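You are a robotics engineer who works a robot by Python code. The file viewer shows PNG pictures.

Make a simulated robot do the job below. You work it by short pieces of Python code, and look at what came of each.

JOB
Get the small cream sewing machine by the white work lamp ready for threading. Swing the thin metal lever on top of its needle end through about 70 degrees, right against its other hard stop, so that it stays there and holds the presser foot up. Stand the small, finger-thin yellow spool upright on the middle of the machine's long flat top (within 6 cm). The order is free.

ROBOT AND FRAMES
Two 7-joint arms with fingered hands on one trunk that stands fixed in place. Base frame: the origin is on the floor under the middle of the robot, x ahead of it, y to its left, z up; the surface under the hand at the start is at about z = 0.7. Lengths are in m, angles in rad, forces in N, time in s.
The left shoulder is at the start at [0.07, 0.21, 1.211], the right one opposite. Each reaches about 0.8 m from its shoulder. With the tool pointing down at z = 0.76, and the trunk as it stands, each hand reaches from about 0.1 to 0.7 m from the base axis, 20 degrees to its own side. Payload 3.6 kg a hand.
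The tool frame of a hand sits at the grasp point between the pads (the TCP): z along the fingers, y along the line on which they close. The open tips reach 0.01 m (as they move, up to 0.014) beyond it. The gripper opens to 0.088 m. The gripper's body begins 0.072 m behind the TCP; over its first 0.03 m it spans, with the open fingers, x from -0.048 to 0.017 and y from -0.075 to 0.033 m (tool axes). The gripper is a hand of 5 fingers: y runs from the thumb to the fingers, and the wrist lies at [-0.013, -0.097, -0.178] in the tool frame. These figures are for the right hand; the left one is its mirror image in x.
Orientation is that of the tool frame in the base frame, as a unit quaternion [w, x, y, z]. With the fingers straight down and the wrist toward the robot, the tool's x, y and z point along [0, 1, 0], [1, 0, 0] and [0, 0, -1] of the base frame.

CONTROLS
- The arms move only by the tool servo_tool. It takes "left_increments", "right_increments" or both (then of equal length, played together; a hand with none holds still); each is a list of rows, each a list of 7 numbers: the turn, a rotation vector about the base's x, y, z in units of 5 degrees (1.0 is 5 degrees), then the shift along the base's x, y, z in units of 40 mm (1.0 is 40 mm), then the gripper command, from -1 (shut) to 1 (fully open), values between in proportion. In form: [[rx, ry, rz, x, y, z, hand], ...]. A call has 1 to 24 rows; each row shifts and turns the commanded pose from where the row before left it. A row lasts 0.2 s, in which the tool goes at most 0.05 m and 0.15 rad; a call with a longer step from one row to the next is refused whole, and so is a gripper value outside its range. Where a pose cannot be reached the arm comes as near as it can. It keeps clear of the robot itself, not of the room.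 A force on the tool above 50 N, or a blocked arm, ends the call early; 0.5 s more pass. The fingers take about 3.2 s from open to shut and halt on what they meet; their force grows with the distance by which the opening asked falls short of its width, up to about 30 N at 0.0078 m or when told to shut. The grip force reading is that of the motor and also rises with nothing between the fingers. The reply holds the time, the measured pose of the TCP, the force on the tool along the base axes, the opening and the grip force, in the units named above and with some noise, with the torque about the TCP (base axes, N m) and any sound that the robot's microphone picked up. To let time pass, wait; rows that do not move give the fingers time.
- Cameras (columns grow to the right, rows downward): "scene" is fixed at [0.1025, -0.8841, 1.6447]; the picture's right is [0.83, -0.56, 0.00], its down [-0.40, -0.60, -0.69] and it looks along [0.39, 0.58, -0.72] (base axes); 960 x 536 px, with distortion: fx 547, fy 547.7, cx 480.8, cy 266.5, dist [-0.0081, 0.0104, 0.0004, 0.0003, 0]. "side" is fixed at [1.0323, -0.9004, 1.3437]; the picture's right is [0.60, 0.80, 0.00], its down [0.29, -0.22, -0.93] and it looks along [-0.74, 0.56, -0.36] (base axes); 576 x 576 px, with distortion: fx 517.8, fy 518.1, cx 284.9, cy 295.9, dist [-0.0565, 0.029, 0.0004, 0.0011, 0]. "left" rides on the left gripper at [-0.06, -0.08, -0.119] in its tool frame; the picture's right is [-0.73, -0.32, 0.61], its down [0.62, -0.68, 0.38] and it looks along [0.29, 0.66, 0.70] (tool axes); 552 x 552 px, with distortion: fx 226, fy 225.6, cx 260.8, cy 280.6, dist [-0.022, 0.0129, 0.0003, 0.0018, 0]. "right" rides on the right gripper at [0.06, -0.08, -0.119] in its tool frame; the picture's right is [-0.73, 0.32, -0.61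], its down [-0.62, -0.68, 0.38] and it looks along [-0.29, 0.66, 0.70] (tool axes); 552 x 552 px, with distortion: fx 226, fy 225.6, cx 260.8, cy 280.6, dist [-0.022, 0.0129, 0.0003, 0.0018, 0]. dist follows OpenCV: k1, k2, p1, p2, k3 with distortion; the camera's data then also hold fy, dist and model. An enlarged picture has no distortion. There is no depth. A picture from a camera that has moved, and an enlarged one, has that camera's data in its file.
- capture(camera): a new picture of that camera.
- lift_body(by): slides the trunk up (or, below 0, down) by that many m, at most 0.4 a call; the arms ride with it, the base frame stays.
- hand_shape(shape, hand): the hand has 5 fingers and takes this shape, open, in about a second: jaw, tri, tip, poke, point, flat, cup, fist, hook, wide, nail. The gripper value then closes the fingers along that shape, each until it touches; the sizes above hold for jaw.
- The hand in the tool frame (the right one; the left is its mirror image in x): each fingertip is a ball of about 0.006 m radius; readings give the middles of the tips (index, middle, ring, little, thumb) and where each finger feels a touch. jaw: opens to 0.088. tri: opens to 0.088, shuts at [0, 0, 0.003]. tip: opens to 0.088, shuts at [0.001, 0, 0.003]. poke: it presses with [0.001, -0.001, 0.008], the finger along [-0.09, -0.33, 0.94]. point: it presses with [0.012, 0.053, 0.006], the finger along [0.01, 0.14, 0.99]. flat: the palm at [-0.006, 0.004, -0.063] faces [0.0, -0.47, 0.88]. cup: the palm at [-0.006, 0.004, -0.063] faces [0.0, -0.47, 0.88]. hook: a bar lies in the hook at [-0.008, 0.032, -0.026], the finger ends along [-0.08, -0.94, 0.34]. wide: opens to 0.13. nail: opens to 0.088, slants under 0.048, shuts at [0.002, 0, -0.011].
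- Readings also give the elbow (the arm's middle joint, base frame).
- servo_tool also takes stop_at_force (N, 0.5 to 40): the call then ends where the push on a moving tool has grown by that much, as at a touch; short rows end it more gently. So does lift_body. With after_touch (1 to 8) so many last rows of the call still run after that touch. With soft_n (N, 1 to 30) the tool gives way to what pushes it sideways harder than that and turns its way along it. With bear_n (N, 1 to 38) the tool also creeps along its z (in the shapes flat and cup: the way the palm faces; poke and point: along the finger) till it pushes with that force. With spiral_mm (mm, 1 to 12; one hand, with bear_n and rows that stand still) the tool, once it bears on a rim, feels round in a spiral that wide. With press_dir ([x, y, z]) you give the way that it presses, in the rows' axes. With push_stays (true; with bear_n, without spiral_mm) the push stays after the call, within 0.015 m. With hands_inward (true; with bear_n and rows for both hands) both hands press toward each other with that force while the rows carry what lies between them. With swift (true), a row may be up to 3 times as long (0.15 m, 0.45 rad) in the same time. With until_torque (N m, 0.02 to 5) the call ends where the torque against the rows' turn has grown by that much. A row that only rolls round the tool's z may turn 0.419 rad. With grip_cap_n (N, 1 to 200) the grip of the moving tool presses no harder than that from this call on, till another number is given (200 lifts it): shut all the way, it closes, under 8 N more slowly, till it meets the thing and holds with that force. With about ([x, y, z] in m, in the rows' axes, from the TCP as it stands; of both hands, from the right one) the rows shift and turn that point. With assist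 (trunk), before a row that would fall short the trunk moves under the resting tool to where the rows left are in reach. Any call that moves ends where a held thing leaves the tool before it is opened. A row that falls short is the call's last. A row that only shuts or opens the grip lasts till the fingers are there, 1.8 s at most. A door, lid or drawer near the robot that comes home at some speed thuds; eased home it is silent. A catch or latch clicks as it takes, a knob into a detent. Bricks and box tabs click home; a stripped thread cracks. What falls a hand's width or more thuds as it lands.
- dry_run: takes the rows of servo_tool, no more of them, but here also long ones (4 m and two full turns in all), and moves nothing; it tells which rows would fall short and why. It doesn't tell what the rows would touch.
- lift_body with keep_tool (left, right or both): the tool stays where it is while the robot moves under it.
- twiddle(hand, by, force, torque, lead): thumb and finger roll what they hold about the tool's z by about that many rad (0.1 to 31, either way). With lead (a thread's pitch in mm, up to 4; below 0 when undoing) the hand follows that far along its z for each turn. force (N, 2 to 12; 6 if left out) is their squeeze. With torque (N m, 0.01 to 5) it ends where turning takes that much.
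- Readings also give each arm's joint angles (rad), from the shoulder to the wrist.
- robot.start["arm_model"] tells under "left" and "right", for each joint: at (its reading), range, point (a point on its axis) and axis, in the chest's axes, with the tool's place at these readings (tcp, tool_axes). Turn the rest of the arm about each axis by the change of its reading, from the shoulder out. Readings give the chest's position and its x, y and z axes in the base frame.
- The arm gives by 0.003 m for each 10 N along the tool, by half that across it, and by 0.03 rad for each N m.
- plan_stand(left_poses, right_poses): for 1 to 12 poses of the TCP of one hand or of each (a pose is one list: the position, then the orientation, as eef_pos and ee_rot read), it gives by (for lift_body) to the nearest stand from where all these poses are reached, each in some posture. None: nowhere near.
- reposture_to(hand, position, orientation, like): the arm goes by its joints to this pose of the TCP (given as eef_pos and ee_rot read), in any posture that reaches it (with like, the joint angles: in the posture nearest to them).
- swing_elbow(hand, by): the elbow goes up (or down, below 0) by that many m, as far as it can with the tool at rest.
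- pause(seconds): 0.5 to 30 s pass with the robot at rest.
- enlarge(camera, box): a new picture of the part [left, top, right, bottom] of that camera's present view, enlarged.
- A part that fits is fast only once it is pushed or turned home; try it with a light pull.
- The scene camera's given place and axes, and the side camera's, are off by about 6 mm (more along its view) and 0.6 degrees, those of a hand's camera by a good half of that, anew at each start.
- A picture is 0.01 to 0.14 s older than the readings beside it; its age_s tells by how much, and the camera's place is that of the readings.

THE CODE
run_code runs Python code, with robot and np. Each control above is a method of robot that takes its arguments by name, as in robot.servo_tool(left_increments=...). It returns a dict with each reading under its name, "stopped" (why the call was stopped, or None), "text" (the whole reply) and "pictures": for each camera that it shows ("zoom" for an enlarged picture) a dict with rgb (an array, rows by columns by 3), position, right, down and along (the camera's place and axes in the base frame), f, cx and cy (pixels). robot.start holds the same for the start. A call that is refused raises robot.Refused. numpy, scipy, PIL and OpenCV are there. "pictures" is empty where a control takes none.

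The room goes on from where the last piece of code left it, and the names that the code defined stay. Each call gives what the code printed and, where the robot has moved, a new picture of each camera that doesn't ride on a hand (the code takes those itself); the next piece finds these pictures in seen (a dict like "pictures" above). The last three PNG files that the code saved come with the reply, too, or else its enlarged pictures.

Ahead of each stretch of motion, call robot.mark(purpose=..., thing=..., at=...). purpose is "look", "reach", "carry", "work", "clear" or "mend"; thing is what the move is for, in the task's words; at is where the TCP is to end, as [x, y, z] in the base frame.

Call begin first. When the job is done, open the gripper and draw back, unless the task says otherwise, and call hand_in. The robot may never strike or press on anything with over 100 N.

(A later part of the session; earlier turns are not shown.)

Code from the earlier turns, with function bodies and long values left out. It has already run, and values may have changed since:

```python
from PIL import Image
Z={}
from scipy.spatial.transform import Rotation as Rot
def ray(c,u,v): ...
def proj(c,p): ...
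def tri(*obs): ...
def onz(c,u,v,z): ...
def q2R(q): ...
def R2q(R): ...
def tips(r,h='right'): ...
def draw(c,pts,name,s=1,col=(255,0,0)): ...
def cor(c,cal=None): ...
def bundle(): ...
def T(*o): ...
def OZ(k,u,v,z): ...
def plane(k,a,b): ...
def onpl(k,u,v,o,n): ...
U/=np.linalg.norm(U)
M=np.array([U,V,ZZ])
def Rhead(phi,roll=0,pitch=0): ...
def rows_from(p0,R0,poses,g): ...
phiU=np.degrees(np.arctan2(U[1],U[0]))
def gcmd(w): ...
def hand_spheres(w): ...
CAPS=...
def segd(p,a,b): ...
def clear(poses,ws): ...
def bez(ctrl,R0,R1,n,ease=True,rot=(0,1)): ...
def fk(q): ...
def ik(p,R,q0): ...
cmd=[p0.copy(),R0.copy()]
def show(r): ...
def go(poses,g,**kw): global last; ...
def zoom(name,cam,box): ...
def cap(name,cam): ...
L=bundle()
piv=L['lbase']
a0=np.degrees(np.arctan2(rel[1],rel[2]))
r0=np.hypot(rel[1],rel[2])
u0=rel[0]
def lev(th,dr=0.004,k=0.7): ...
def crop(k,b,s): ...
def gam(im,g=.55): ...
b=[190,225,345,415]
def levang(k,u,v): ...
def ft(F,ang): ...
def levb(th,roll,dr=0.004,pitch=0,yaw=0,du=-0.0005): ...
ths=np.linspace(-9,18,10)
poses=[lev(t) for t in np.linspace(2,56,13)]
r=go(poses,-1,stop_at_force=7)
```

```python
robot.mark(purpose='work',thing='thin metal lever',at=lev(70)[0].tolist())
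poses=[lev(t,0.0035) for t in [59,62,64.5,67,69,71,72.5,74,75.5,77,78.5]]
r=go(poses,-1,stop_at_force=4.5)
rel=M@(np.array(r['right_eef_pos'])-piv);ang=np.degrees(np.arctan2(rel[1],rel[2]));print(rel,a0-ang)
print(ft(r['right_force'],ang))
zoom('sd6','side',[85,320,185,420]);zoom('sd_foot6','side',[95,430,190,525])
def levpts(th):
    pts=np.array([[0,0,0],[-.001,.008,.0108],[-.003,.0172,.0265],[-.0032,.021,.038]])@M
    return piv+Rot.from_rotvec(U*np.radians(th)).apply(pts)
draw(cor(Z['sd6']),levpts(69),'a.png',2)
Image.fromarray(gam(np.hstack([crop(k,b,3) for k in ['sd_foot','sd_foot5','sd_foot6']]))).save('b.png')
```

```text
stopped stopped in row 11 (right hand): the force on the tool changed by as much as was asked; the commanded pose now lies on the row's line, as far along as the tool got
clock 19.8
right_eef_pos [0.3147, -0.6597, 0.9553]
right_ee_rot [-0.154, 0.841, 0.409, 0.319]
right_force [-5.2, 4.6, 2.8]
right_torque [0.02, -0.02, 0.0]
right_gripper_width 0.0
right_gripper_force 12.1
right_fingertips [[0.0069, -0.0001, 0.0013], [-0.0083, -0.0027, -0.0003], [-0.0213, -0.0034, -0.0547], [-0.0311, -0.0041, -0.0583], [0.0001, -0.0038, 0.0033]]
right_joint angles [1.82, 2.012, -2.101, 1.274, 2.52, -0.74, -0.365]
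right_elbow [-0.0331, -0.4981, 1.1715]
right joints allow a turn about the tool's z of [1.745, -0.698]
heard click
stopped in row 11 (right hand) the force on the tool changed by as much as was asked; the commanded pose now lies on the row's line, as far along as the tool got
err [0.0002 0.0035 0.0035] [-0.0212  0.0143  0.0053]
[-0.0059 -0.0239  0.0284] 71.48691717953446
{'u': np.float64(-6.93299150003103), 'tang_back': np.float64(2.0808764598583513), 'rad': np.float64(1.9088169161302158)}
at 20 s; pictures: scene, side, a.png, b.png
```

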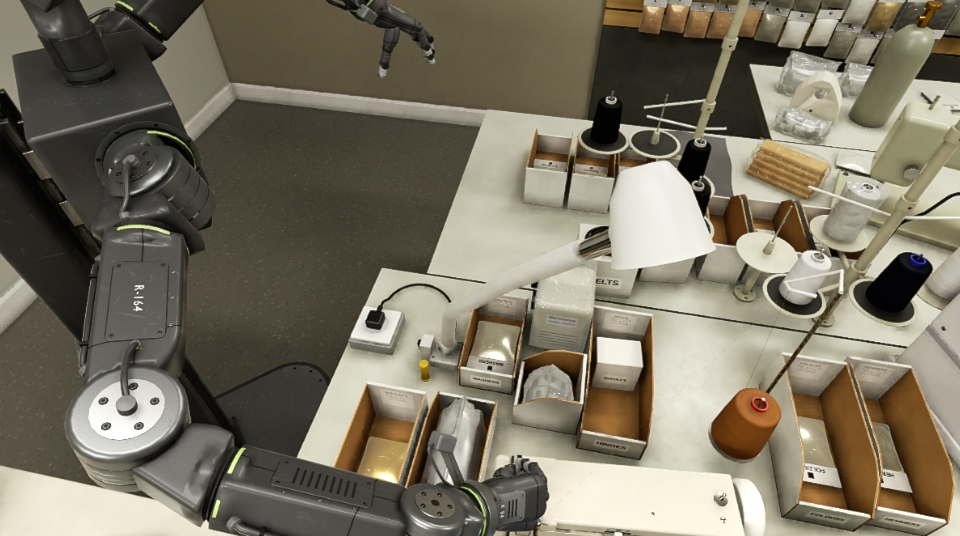

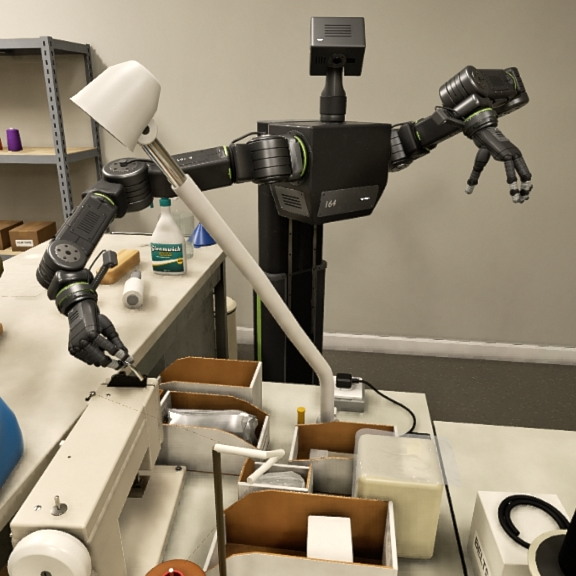

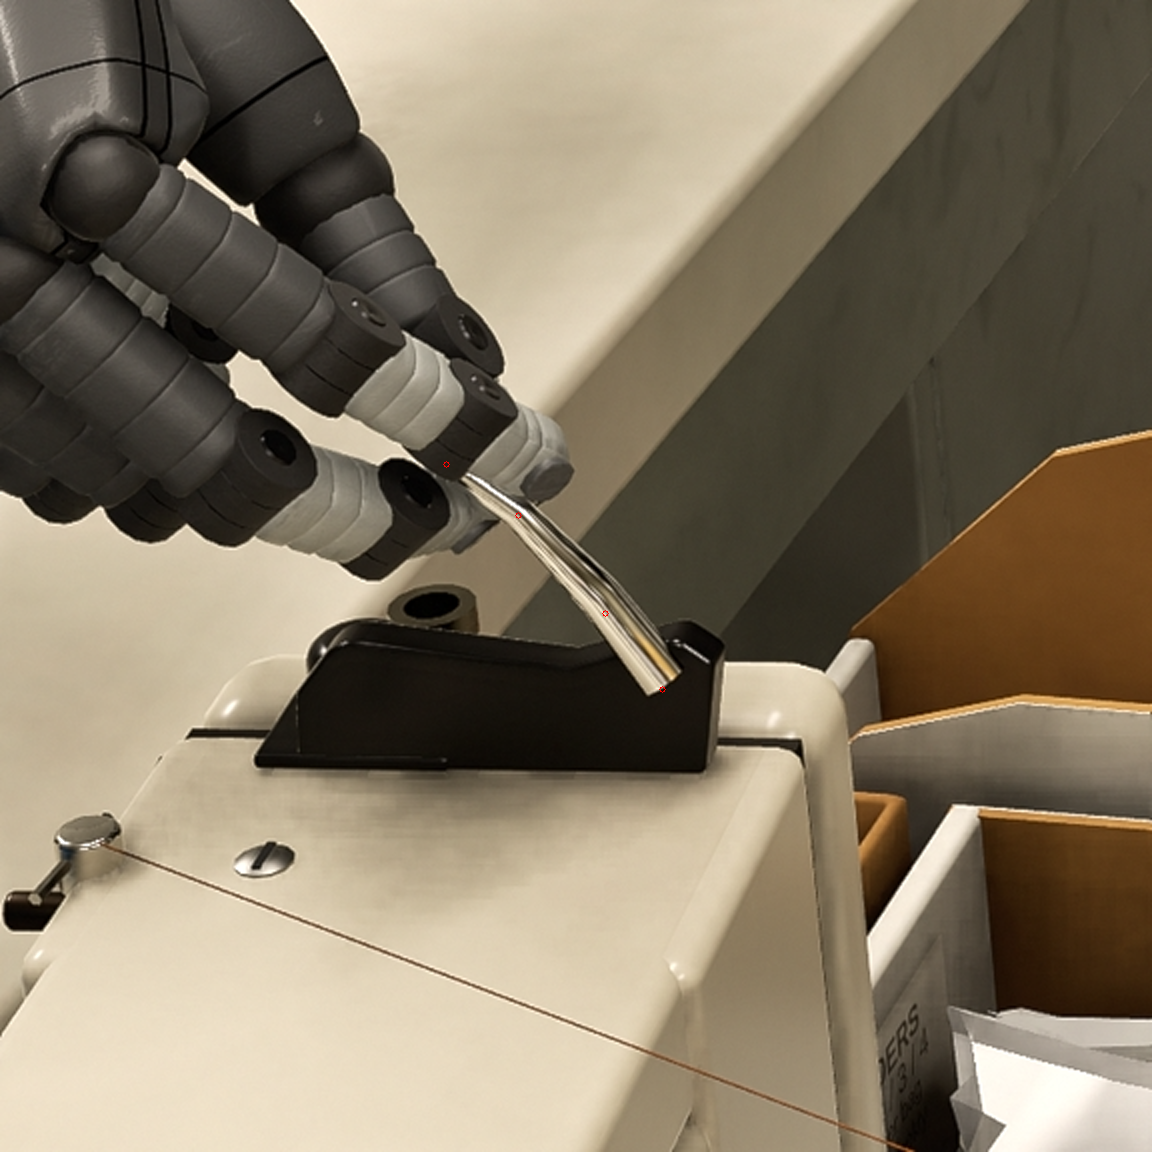

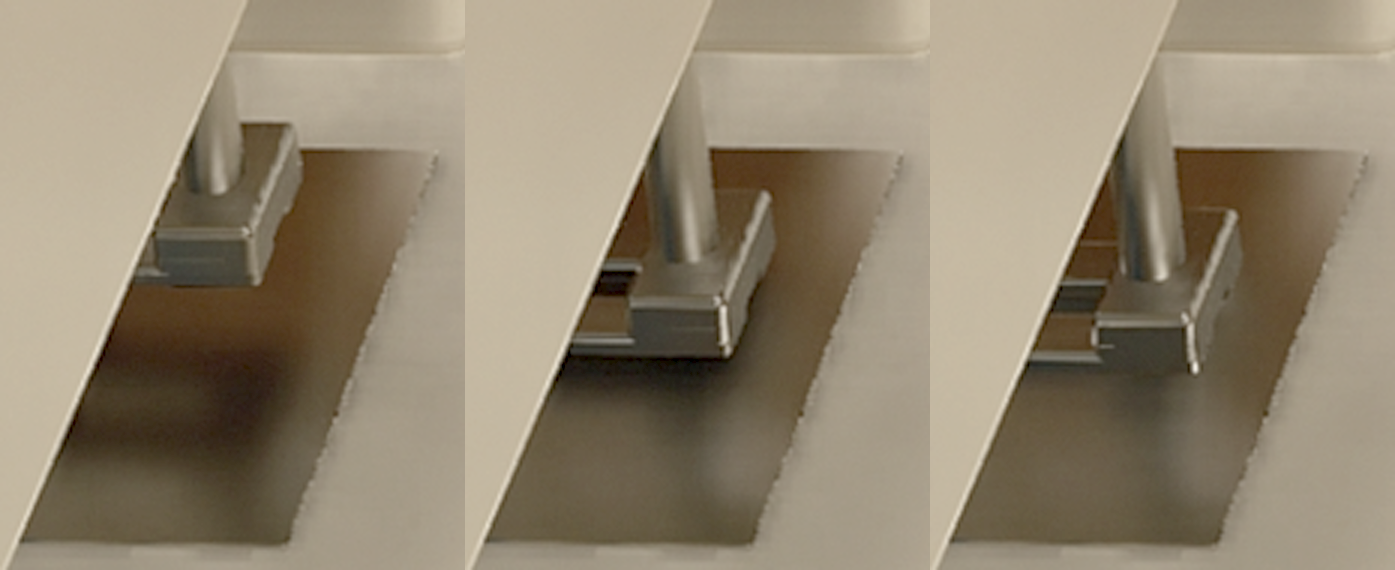

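```python
o,n=plane('sd_spool',(385,330),(384,160))
pa=onpl('sc_spool',586,140,o,n);pb=onpl('sc_spool',592,0,o,n);print('post',pa,pb,np.linalg.norm(OZ('sc_spool',546,100,.77)-OZ('sc_spool',630,100,.77)))
CAPS['post']=(pa-[0,0,.03],[pb[0],pb[1],.86],.016)
CAPS['box1']=([.2254,-.3437,.8156],[.3022,-.4165,.8164],.003)
CAPS['box1v']=([.3022,-.4165,.70],[.3022,-.4165,.8164],.003)
CAPS['box2']=([.334,-.397,.762],[.412,-.475,.762],.003)
CAPS['wash']=([.392,-.3776,.764],[.47,-.295,.79],.003)
CAPS['switch']=([.367,-.28,.74],[.378,-.292,.74],.013)
CAPS['lever']=(piv,levpts(69)[-1],.004)
def hand_spheres(w):
    s=[]
    def seg(a,b,r0,r1=None,n=5):
        for t in np.linspace(0,1,n): s.append(np.r_[np.array(a)*(1-t)+np.array(b)*t,r0*(1-t)+(r1 or r0)*t])
    h=w/2+.006
    for x0,x1,act in [(0.011,.007,1),(-.006,-.008,1),(-.023,-.021,0),(-.039,-.031,0)]:
        yk=0.035+w*.2 if act else .028
        seg([x0,0.015,-.06],[x0,yk,-.025],.01)
        seg([x0,yk,-.025],[x1,h,.003] if act else [x1,0,-.03],.009,.0065)
        seg([x0*.6,-.04,-.11],[x0,0.01,-.065],.02,.013)
    seg([0,-.03,-.085],[0,-.03-w*.15,-.035],.015,.01);seg([0,-.03-w*.15,-.035],[0,-h,.002],.01,.0065)
    seg([-.013,-.055,-.122],[-.013,-.097,-.178],.04,.052)
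    s.append(np.array([.06,-.085,-.125,.03]))
    return np.array(s)
sp=L['spool'].copy()
for ph in [-40,-50,-60,-70]:
    Rs=Rhead(ph);ps=sp+[0,0,-.011]-Rs@[-.0007,.001,0]
    print(ph,{k:v[0] for k,v in clear([(ps+[0,0,z],Rs) for z in [0,.02,.04]],.036).items()})
Rs=Rhead(-55);ps=sp+[0,0,-.011]-Rs@[-.0007,.001,0]
pre_s=ps+[0,0,.04]
pA=cmd[0]+M.T@np.array([0,-.02,.02])
rel_poses=[(cmd[0]+0.001*U,cmd[1])]+bez([cmd[0]+0.001*U,pA],cmd[1],cmd[1],3,ease=False)
pathB=bez([pA,pA+[-.02,-.01,.09],[.25,-.50,1.02],[.29,-.32,.95],pre_s+[-.005,0,.07],pre_s],cmd[1],Rs,20,rot=(0,.75))
print(clear(pathB,.036))
print(robot.dry_run(right_increments=rows_from(cmd[0],cmd[1],rel_poses+pathB,0))['text'])
q=np.array(last['right_joint angles'])
for p,R in pathB+[(ps,Rs)]:
    q=ik(p,R,q);a,_=fk(q);print(p,q.round(2),a[3].round(2),a[5].round(2))
```

```text
post [ 0.4078 -0.311   0.7552] [ 0.4099 -0.3172  0.8358] 0.027892058050964792
-40 {'post': 0.011, 'larm': 0.021, 'head': 0.447, 'thread': 0.35, 'box1': 0.043, 'box1v': 0.045, 'box2': 0.014, 'wash': 0.016, 'switch': 0.024, 'lever': 0.278}
-50 {'post': 0.018, 'larm': 0.021, 'head': 0.454, 'thread': 0.354, 'box1': 0.041, 'box1v': 0.042, 'box2': 0.014, 'wash': 0.015, 'switch': 0.026, 'lever': 0.282}
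-60 {'post': 0.022, 'larm': 0.021, 'head': 0.459, 'thread': 0.356, 'box1': 0.039, 'box1v': 0.041, 'box2': 0.018, 'wash': 0.014, 'switch': 0.022, 'lever': 0.286}
-70 {'post': 0.023, 'larm': 0.022, 'head': 0.462, 'thread': 0.36, 'box1': 0.037, 'box1v': 0.042, 'box2': 0.024, 'wash': 0.015, 'switch': 0.017, 'lever': 0.29}
{'post': (0.021, 19, [0.011, 0.029, -0.042]), 'larm': (0.02, 18, [0.011, 0.01, -0.065]), 'head': (0.188, 2, [0.06, -0.085, -0.125]), 'thread': (0.052, 0, [-0.008, 0.024, 0.003]), 'box1': (0.039, 17, [-0.039, 0.028, -0.025]), 'box1v': (0.041, 18, [-0.039, 0.028, -0.025]), 'box2': (0.041, 19, [-0.039, 0.028, -0.025]), 'wash': (0.035, 19, [0.009, 0.033, -0.011]), 'switch': (0.04, 19, [0.0, -0.024, 0.002]), 'lever': (0.023, 0, [-0.008, 0.024, 0.003])}
right hand would fall short: row 15, 16, 17, 18, 19, 20, 22 (row 15: joint 2, 4 at its end (1 is at the shoulder); short by 0.023 m and 0.052 rad; another posture of the arm reaches the last pose; with assist the robot looks for a place from which the rows are in reach)
right fingertips at the last pose, as now bent (base frame): [[0.353, -0.322, 0.78], [0.34, -0.329, 0.781], [0.327, -0.335, 0.836], [0.319, -0.341, 0.84], [0.345, -0.323, 0.779]]
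[ 0.2999 -0.6755  0.9848] [ 1.74  2.03 -1.96  1.26  2.47 -0.81 -0.31] [-0.04 -0.5   1.18] [ 0.15 -0.71  1.11]
[ 0.2943 -0.6689  1.002 ] [ 1.64  2.08 -1.84  1.36  2.39 -0.79 -0.21] [-0.05 -0.49  1.2 ] [ 0.14 -0.7   1.13]
[ 0.2868 -0.6448  1.016 ] [ 1.5   2.16 -1.73  1.56  2.29 -0.7  -0.06] [-0.08 -0.48  1.22] [ 0.14 -0.67  1.16]
[ 0.2821 -0.6161  1.0194] [ 1.36  2.23 -1.67  1.75  2.18 -0.58  0.09] [-0.09 -0.47  1.24] [ 0.14 -0.63  1.17]
[ 0.2794 -0.587   1.0174] [ 1.19  2.28 -1.61  1.91  2.07 -0.44  0.26] [-0.09 -0.46  1.28] [ 0.14 -0.59  1.17]
[ 0.2783 -0.5581  1.0124] [ 0.93  2.31 -1.53  2.06  1.94 -0.25  0.49] [-0.08 -0.46  1.32] [ 0.15 -0.56  1.17]
[ 0.2784 -0.5297  1.005 ] [ 1.08  2.32 -1.57  2.2   1.34 -0.39  1.03] [-0.1  -0.45  1.3 ] [ 0.16 -0.52  1.17]
[ 0.2797 -0.5019  0.9958] [ 1.2   2.31 -1.62  2.32  1.04 -0.57  1.29] [-0.1  -0.46  1.28] [ 0.16 -0.48  1.16]
[ 0.2821 -0.4748  0.9848] [ 1.27  2.27 -1.67  2.43  0.85 -0.74  1.47] [-0.1  -0.46  1.26] [ 0.17 -0.45  1.15]
[ 0.2857 -0.4486  0.972 ] [ 1.31  2.19 -1.73  2.51  0.69 -0.91  1.62] [-0.08 -0.48  1.25] [ 0.19 -0.41  1.14]
[ 0.2903 -0.4235  0.9576] [ 1.3   2.06 -1.76  2.51  0.65 -1.03  1.72] [-0.05 -0.49  1.24] [ 0.21 -0.39  1.13]
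[ 0.296  -0.3999  0.9412] [ 1.28  1.9  -1.78  2.51  0.59 -1.19  1.85] [ 0.   -0.51  1.23] [ 0.23 -0.36  1.12]
[ 0.3029 -0.3782  0.9227] [ 1.24  1.71 -1.81  2.51  0.53 -1.38  2.  ] [ 0.06 -0.52  1.21] [ 0.25 -0.33  1.1 ]
[ 0.3108 -0.3591  0.9019] [ 0.67  1.61 -1.32  2.51  0.46 -1.41  2.12] [ 0.09 -0.52  1.21] [ 0.25 -0.31  1.08]
[ 0.3196 -0.3435  0.8786] [ 1.82  1.44 -2.57  2.46  0.43 -1.41  2.27] [ 0.13 -0.51  1.2 ] [ 0.25 -0.29  1.06]
[ 0.3287 -0.3323  0.8531] [ 1.73  1.24 -2.57  2.39  0.45 -1.41  2.45] [ 0.19 -0.5   1.21] [ 0.27 -0.27  1.03]
[ 0.337  -0.326   0.8257] [ 1.64  1.08 -2.57  2.31  0.45 -1.41  2.59] [ 0.23 -0.47  1.2 ] [ 0.27 -0.26  1.  ]
[ 0.3421 -0.3243  0.8044] [ 1.57  0.99 -2.57  2.25  0.44 -1.41  2.67] [ 0.25 -0.46  1.19] [ 0.28 -0.25  0.98]
[ 0.3443 -0.324   0.7899] [ 1.52  0.96 -2.56  2.2   0.43 -1.4   2.7 ] [ 0.26 -0.45  1.18] [ 0.28 -0.25  0.97]
[ 0.345  -0.324   0.7826] [ 1.5   0.95 -2.55  2.18  0.42 -1.39  2.71] [ 0.26 -0.45  1.18] [ 0.28 -0.25  0.96]
[ 0.345  -0.324   0.7426] [ 1.38  0.87 -2.53  2.05  0.38 -1.33  2.77] [ 0.27 -0.43  1.15] [ 0.28 -0.25  0.92]
at 20 s; pictures: scene, side
```

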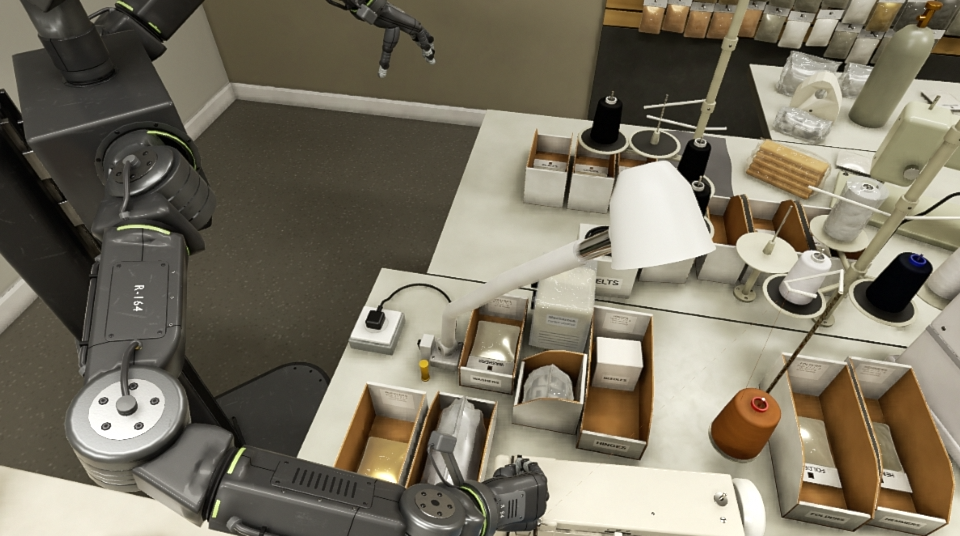

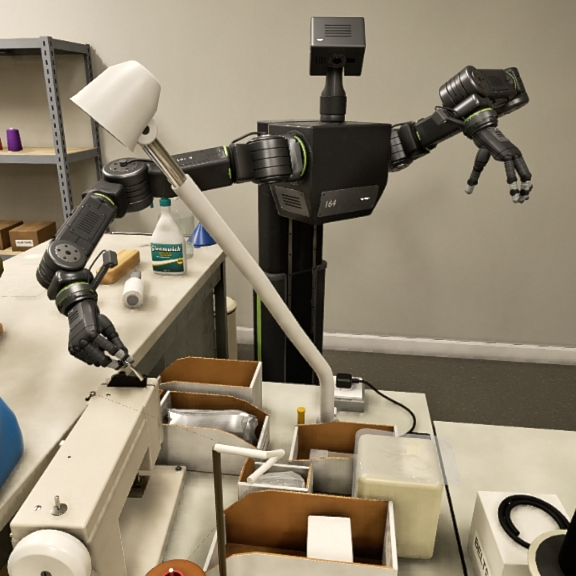

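```python
mid=np.array([0.419,-0.749,0.9115])
tgt=mid+0.008*U
def plan(ph):
    Rs=Rhead(ph);ps=sp+[0,0,-.011]-Rs@[-.0007,.001,0];pre_s=ps+[0,0,.04]
    pB=bez([pA,pA+[-.015,-.01,.08],[.30,-.53,.99],[.31,-.44,.84],pre_s+[-.02,0,.08],pre_s],cmd[1],Rs,20,rot=(0,.6))
    return Rs,ps,pre_s,pB
for ph in [-30,-40,-45,-50]:
    Rs,ps,pre_s,pB=plan(ph)
    print(ph,{k:v[:2] for k,v in clear(pB+[(ps,Rs)],.034).items()})
    print(robot.dry_run(right_increments=rows_from(cmd[0],cmd[1],rel_poses[-1:]+pB+[(ps,Rs)],0))['text'].split('\n')[0])
Rs,ps,pre_s,pB=plan(-42)
q=np.array(last['right_joint angles'])
for p,R in pB+[(ps,Rs)]:
    q=ik(p,R,q);a,_=fk(q);print(p,q.round(2),a[3].round(2),a[5].round(2))
```

```text
-30 {'post': (0.005, 19), 'larm': (0.017, 17), 'head': (0.191, 2), 'thread': (0.051, 0), 'box1': (0.041, 14), 'box1v': (0.042, 15), 'box2': (0.017, 20), 'wash': (0.016, 20), 'switch': (0.019, 20), 'lever': (0.022, 0)}
every row is in reach
-40 {'post': (0.011, 19), 'larm': (0.019, 17), 'head': (0.189, 2), 'thread': (0.051, 0), 'box1': (0.037, 16), 'box1v': (0.037, 16), 'box2': (0.014, 20), 'wash': (0.016, 20), 'switch': (0.023, 20), 'lever': (0.022, 0)}
every row is in reach
-45 {'post': (0.015, 19), 'larm': (0.021, 17), 'head': (0.188, 2), 'thread': (0.051, 0), 'box1': (0.035, 16), 'box1v': (0.036, 16), 'box2': (0.013, 20), 'wash': (0.016, 20), 'switch': (0.025, 20), 'lever': (0.023, 0)}
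every row is in reach
-50 {'post': (0.018, 19), 'larm': (0.021, 18), 'head': (0.187, 2), 'thread': (0.051, 0), 'box1': (0.034, 16), 'box1v': (0.034, 16), 'box2': (0.014, 20), 'wash': (0.015, 20), 'switch': (0.026, 20), 'lever': (0.023, 0)}
every row is in reach
[ 0.3007 -0.6757  0.9838] [ 1.74  2.03 -1.96  1.26  2.47 -0.82 -0.31] [-0.04 -0.5   1.18] [ 0.15 -0.71  1.11]
[ 0.2977 -0.669   0.9992] [ 1.64  2.06 -1.85  1.35  2.39 -0.79 -0.23] [-0.05 -0.49  1.2 ] [ 0.15 -0.7   1.13]
[ 0.2962 -0.6444  1.0048] [ 1.52  2.13 -1.77  1.54  2.27 -0.68 -0.09] [-0.07 -0.49  1.21] [ 0.15 -0.67  1.15]
[ 0.2966 -0.6191  0.9987] [ 1.39  2.16 -1.72  1.7   2.16 -0.56  0.04] [-0.07 -0.48  1.23] [ 0.16 -0.63  1.15]
[ 0.2978 -0.595   0.9885] [ 1.22  2.17 -1.67  1.84  2.01 -0.42  0.22] [-0.07 -0.48  1.26] [ 0.17 -0.6   1.14]
[ 0.2992 -0.5719  0.9765] [ 1.03  2.17 -1.6   1.96  1.73 -0.28  0.54] [-0.06 -0.48  1.29] [ 0.18 -0.57  1.14]
[ 0.301  -0.5494  0.9633] [ 1.18  2.17 -1.68  2.07  1.23 -0.41  0.95] [-0.07 -0.48  1.27] [ 0.18 -0.54  1.13]
[ 0.3029 -0.5273  0.9495] [ 1.29  2.15 -1.76  2.16  0.95 -0.56  1.17] [-0.07 -0.48  1.25] [ 0.19 -0.51  1.12]
[ 0.3051 -0.5055  0.9354] [ 1.35  2.11 -1.84  2.24  0.75 -0.7   1.33] [-0.06 -0.49  1.23] [ 0.2  -0.47  1.11]
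[ 0.3074 -0.4838  0.921 ] [ 1.38  2.04 -1.9   2.3   0.59 -0.83  1.46] [-0.04 -0.5   1.22] [ 0.21 -0.44  1.1 ]
[ 0.3099 -0.4622  0.9066] [ 1.39  1.95 -1.97  2.35  0.48 -0.98  1.59] [-0.02 -0.51  1.22] [ 0.23 -0.41  1.08]
[ 0.3127 -0.4405  0.8923] [ 1.39  1.85 -2.02  2.38  0.39 -1.08  1.7 ] [ 0.01 -0.51  1.21] [ 0.23 -0.39  1.07]
[ 0.3158 -0.4188  0.8781] [ 1.37  1.76 -2.08  2.39  0.32 -1.14  1.82] [ 0.04 -0.52  1.21] [ 0.24 -0.36  1.06]
[ 0.3194 -0.3971  0.8641] [ 1.35  1.66 -2.12  2.4   0.27 -1.2   1.93] [ 0.07 -0.52  1.2 ] [ 0.24 -0.34  1.04]
[ 0.3234 -0.3756  0.8499] [ 1.32  1.55 -2.15  2.39  0.23 -1.27  2.04] [ 0.1  -0.52  1.19] [ 0.24 -0.32  1.03]
[ 0.3283 -0.3547  0.835 ] [ 1.28  1.43 -2.16  2.36  0.21 -1.32  2.14] [ 0.13 -0.51  1.18] [ 0.25 -0.3   1.01]
[ 0.3344 -0.3364  0.8175] [ 1.24  1.31 -2.16  2.32  0.2  -1.37  2.22] [ 0.16 -0.5   1.16] [ 0.25 -0.28  1.  ]
[ 0.3397 -0.3271  0.8012] [ 1.2   1.24 -2.16  2.27  0.2  -1.37  2.27] [ 0.18 -0.49  1.15] [ 0.26 -0.27  0.98]
[ 0.3431 -0.3244  0.7889] [ 1.18  1.2  -2.16  2.23  0.19 -1.36  2.3 ] [ 0.19 -0.49  1.15] [ 0.26 -0.27  0.97]
[ 0.3448 -0.3241  0.7826] [ 1.17  1.18 -2.16  2.2   0.18 -1.35  2.31] [ 0.19 -0.49  1.14] [ 0.26 -0.27  0.96]
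[ 0.3448 -0.3241  0.7426] [ 1.09  1.09 -2.17  2.07  0.14 -1.3   2.39] [ 0.21 -0.47  1.12] [ 0.26 -0.27  0.92]
at 20 s; pictures: scene, side
```

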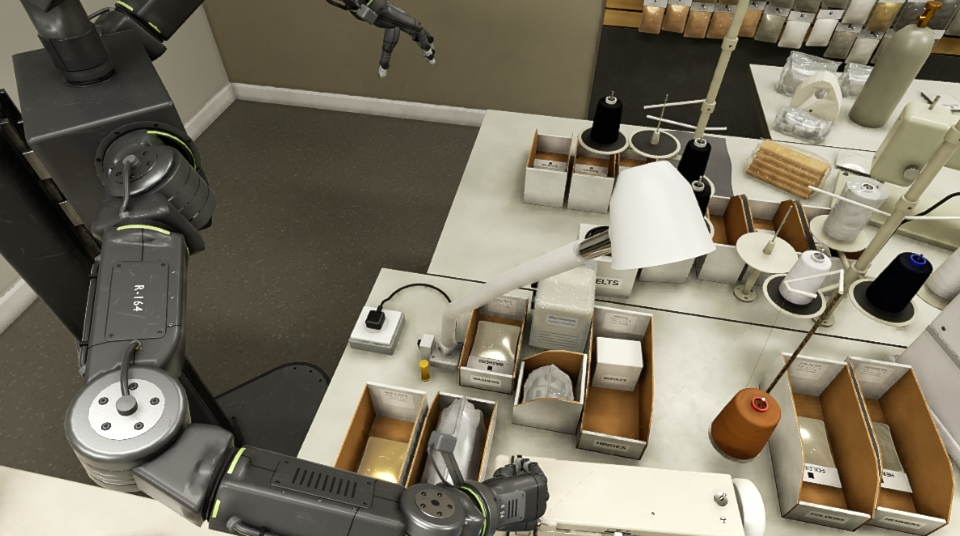

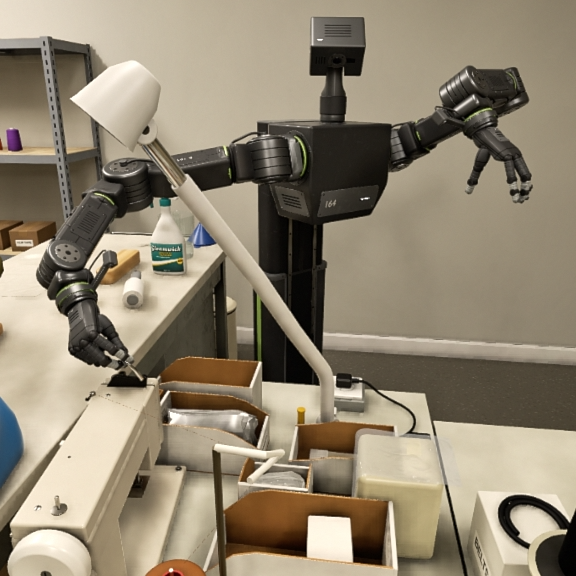

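```python
robot.mark(purpose='clear',thing='thin metal lever',at=pA.tolist())
poses=[(cmd[0].copy(),cmd[1].copy())]+bez([cmd[0],pA],cmd[1],cmd[1],3,ease=False)
r=go(poses,[gcmd(.022),gcmd(.028),gcmd(.034),gcmd(.034)])
zoom('sd7','side',[85,320,185,420]);zoom('sd_foot7','side',[95,430,190,525])
draw(cor(Z['sd7']),levpts(69),'a.png',2)
Image.fromarray(gam(np.hstack([crop(k,b,3) for k in ['sd_foot','sd_foot6','sd_foot7']]))).save('b.png')
```

```text
stopped None
clock 22.3
right_eef_pos [0.3047, -0.6767, 0.9737]
right_ee_rot [-0.155, 0.842, 0.404, 0.323]
right_force [-0.5, -0.1, 0.1]
right_torque [-0.02, -0.03, 0.0]
right_gripper_width 0.0331
right_gripper_force 0.1
right_fingertips [[0.0071, 0.0233, 0.003], [-0.0074, 0.0232, 0.0027], [-0.021, -0.0061, -0.0456], [-0.0309, -0.0069, -0.0517], [-0.0002, -0.023, 0.0022]]
right_joint angles [1.794, 2.016, -2.023, 1.22, 2.51, -0.817, -0.347]
right_elbow [-0.0338, -0.4964, 1.1794]
right joints allow a turn about the tool's z of [1.745, -0.698]
err [ 0.0024 -0.0013 -0.0016] [ 0.0078 -0.0037 -0.0098]
at 22 s; pictures: scene, side, a.png, b.png
```

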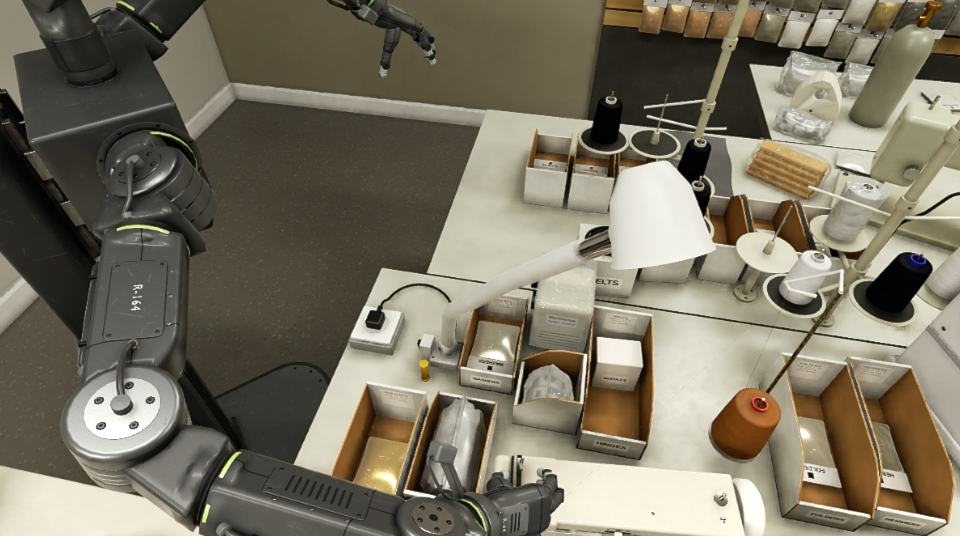

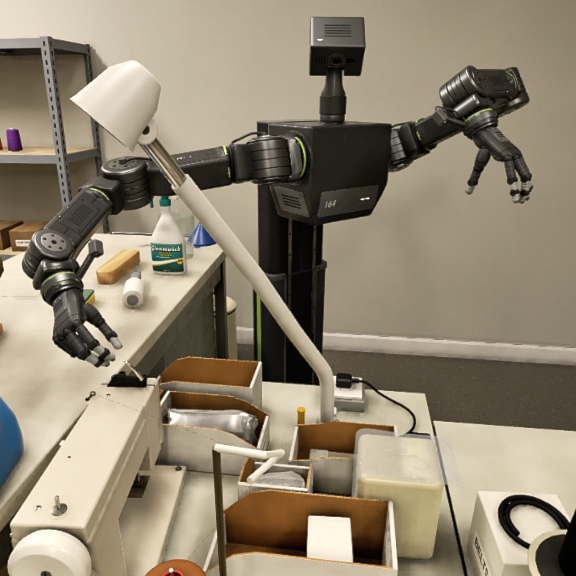

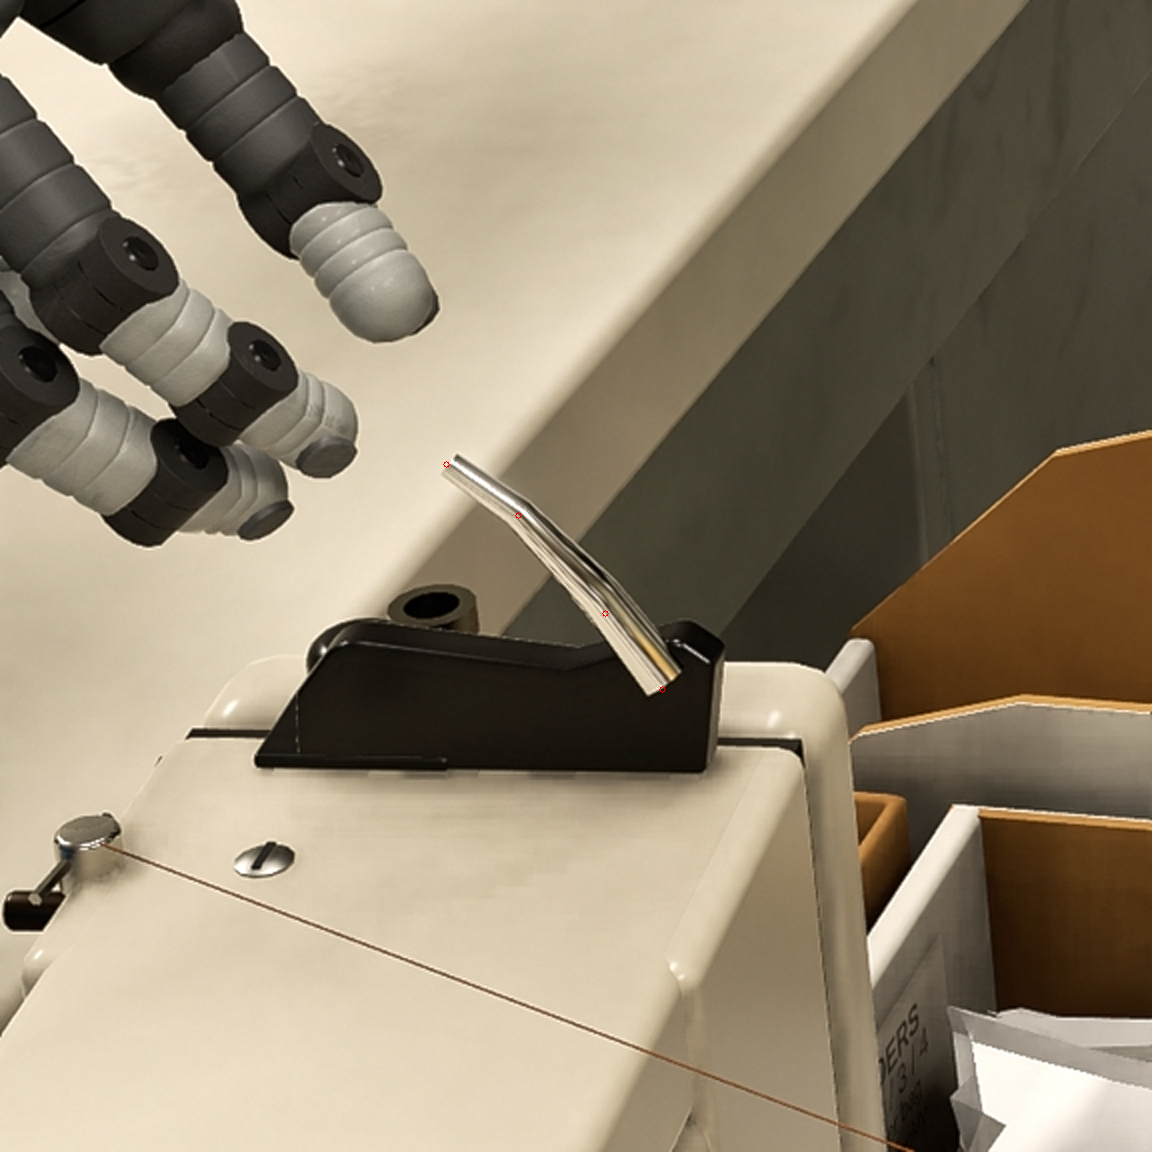

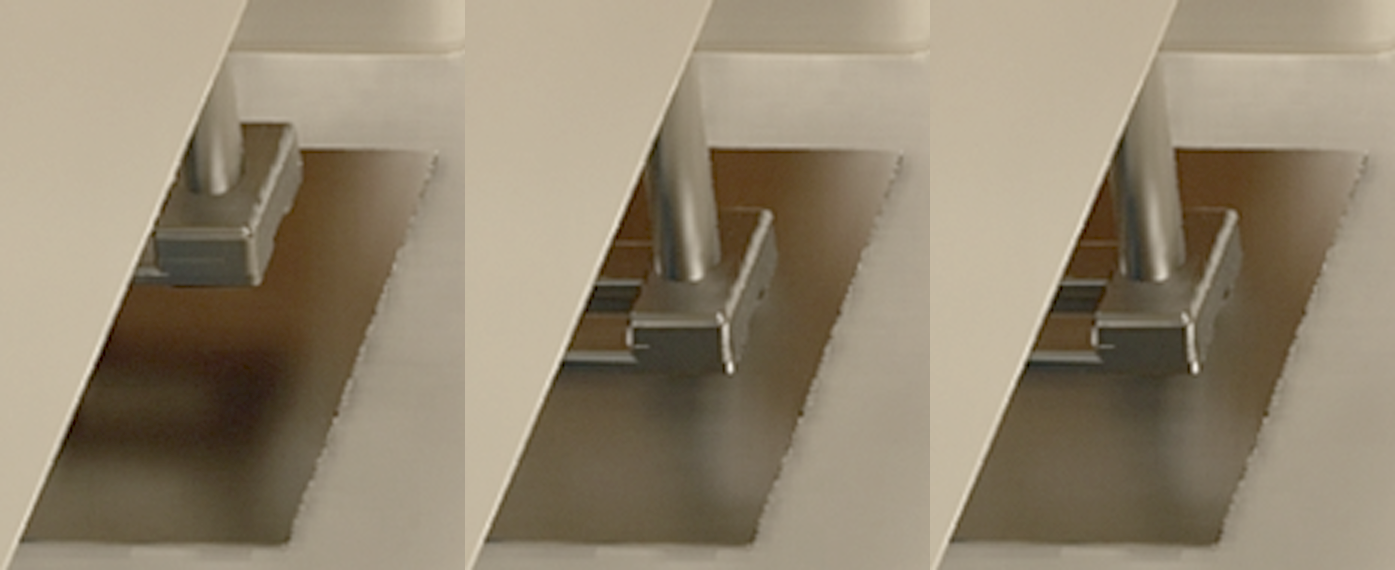

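```python
cmd[:]=[np.array(r['right_eef_pos']),q2R(r['right_ee_rot'])]
pA=cmd[0].copy()
Rs,ps,pre_s,pB=plan(-45)
t=robot.dry_run(right_increments=rows_from(cmd[0],cmd[1],pB+[(ps,Rs)],0))['text'];print(t.split('\n')[0])
if t.startswith('every'):
    robot.mark(purpose='reach',thing='yellow spool',at=ps.tolist())
    r=go(pB,gcmd(.034))
    c=cap('r8','right');u,v=proj(cor(c),sp)[0]
    zoom('r8z','right',[u-70,v-70,u+70,v+70]);zoom('sd8','side',[255,350,355,450]);zoom('sc8','scene',[350,310,510,400])
    pts=np.vstack([tips(r),sp,sp-[0,0,.05]])
    draw(cor(Z['r8z']),pts,'a.png',2);draw(cor(Z['sd8']),pts,'b.png',2);draw(cor(Z['sc8']),pts,'c.png',1)
```

```text
every row is in reach
stopped None
clock 27.0
right_eef_pos [0.3452, -0.3245, 0.7838]
right_ee_rot [0.0, 0.924, 0.383, -0.001]
right_force [-0.1, 0.7, 0.4]
right_torque [0.0, 0.01, 0.0]
right_gripper_width 0.0334
right_gripper_force 0.0
right_fingertips [[0.0071, 0.0233, 0.003], [-0.0074, 0.0232, 0.0027], [-0.021, -0.0061, -0.0456], [-0.0309, -0.0069, -0.0517], [-0.0002, -0.023, 0.0022]]
right_joint angles [1.037, 1.196, -2.0, 2.201, 0.197, -1.398, 2.29]
right_elbow [0.1799, -0.4852, 1.1327]
right joints allow a turn about the tool's z of [0.0, -1.396]
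err [ 0.0004 -0.0005  0.0012] [-0.0008  0.0018  0.0005]
at 27 s; pictures: scene, side, a.png, b.png, c.png
```

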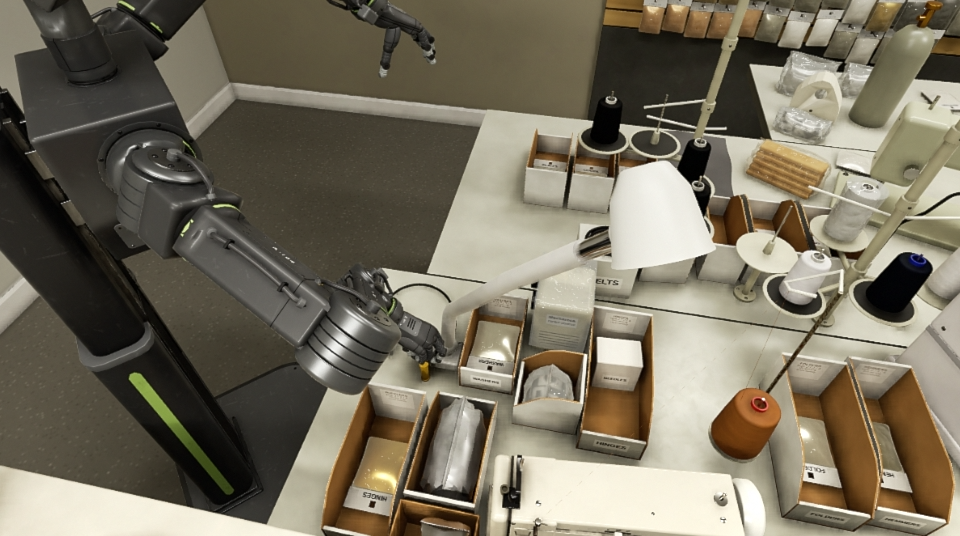

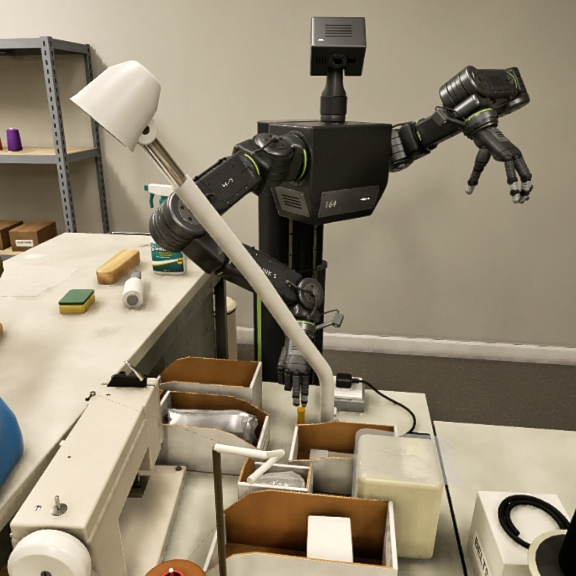

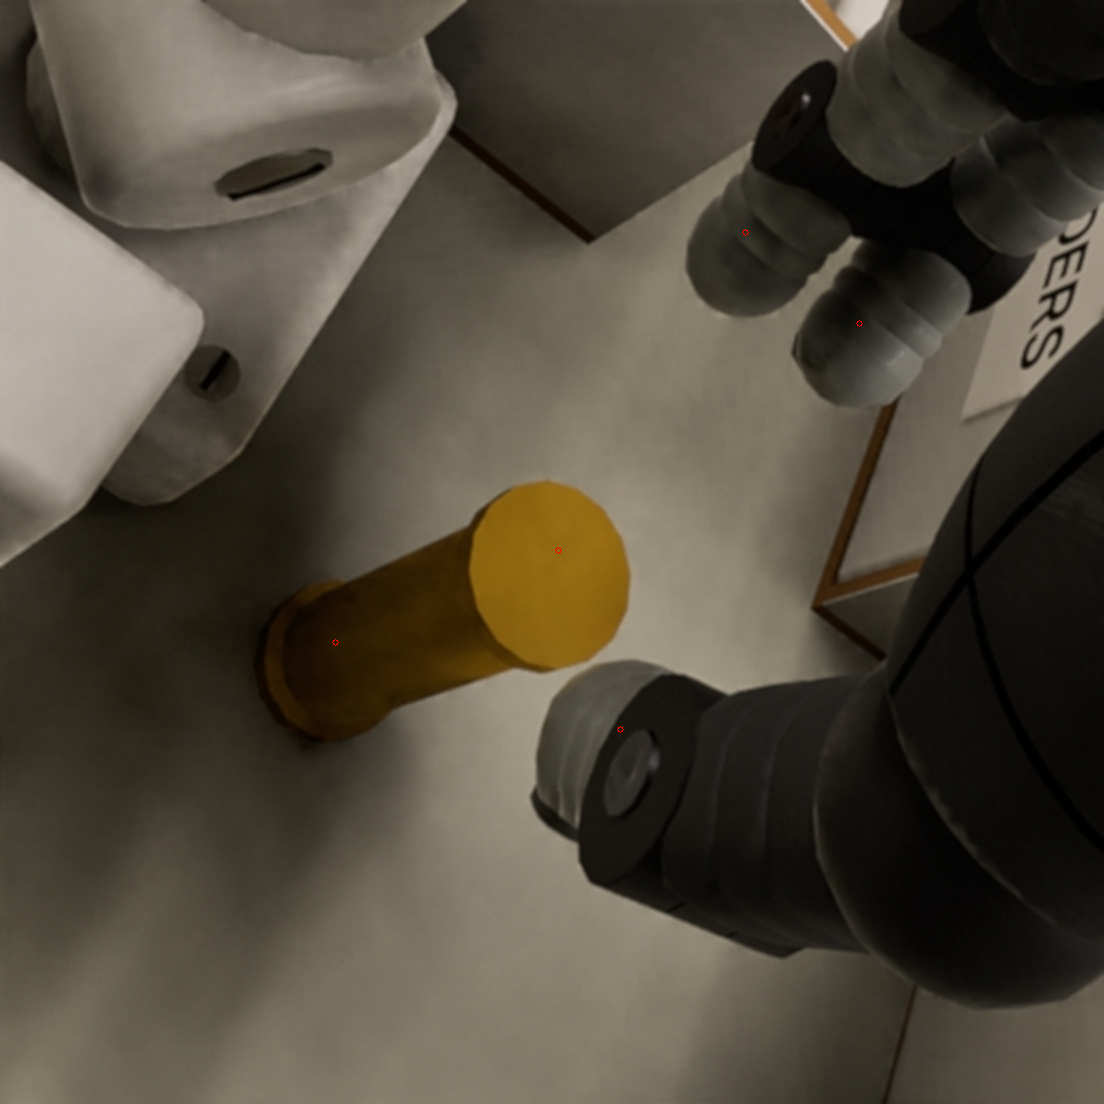

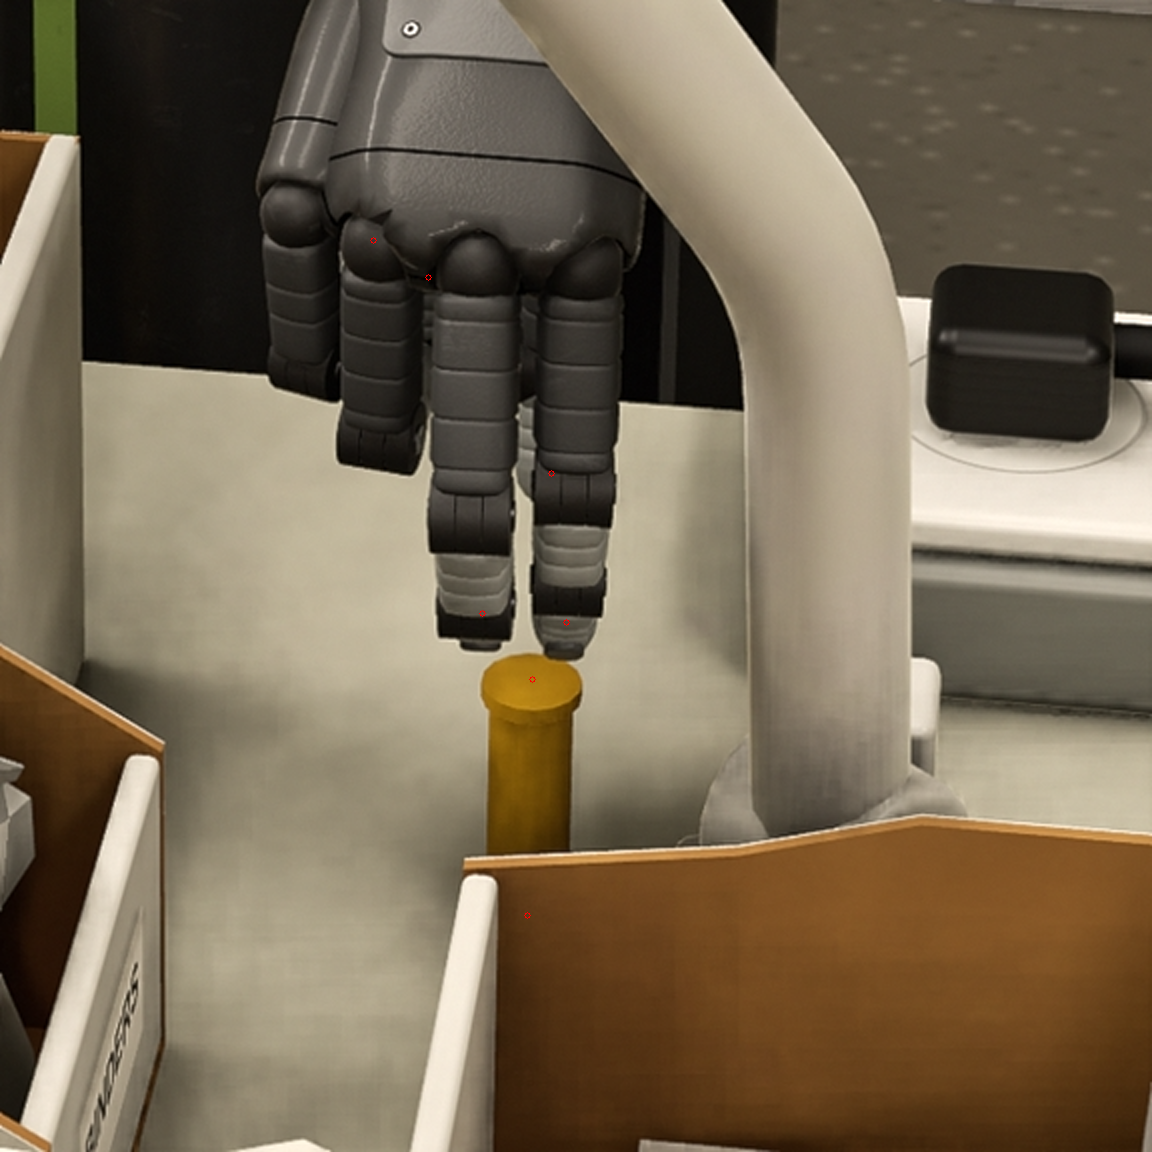

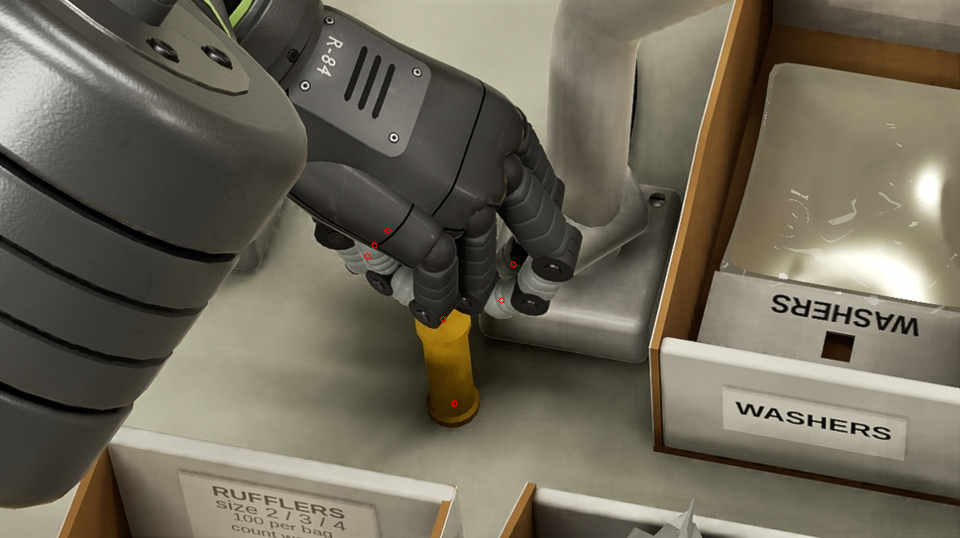

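```python
ps2=ps+np.array([-0.0003,0.0006,-0.001])
robot.mark(purpose='reach',thing='yellow spool',at=ps2.tolist())
poses=bez([cmd[0],ps2],Rs,Rs,6)+[(ps2,Rs)]*2
r=go(poses,[gcmd(w) for w in [.034,.034,.034,.034,.031,.028,0,0]],grip_cap_n=7)
c=cap('r9','right');u,v=proj(cor(c),sp)[0]
zoom('r9z','right',[u-80,v-55,u+50,v+75]);zoom('sd9','side',[255,350,355,450]);zoom('sc9','scene',[350,310,510,400])
```

```text
stopped None
clock 30.5
right_eef_pos [0.3441, -0.3239, 0.7427]
right_ee_rot [0.0, 0.924, 0.383, -0.001]
right_force [0.2, -0.4, 0.5]
right_torque [0.01, -0.03, -0.03]
right_gripper_width 0.0064
right_gripper_force 7.3
right_fingertips [[0.0085, 0.0078, 0.003], [-0.0078, 0.0072, 0.0027], [-0.0209, -0.0071, -0.0519], [-0.0296, -0.0066, -0.0572], [-0.0002, -0.0119, 0.0035]]
right_joint angles [0.951, 1.117, -2.002, 2.07, 0.143, -1.342, 2.353]
right_elbow [0.1904, -0.4701, 1.1101]
left_mean force [0.06, 0.17, 0.32]
right_mean force [-0.32, -0.12, -0.44]
right_touch [[0.0052, 0.0053, 0.0031], [-0.0035, 0.0048, 0.0045], None, None, [0.0015, -0.0084, 0.002]]
right joints allow a turn about the tool's z of [0.524, -6.109]
err [-0.0004 -0.0005  0.0011] [-0.0008  0.0018  0.0005]
at 31 s; pictures: scene, side, 074_zoom.png, 075_zoom.png, 076_zoom.png
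```

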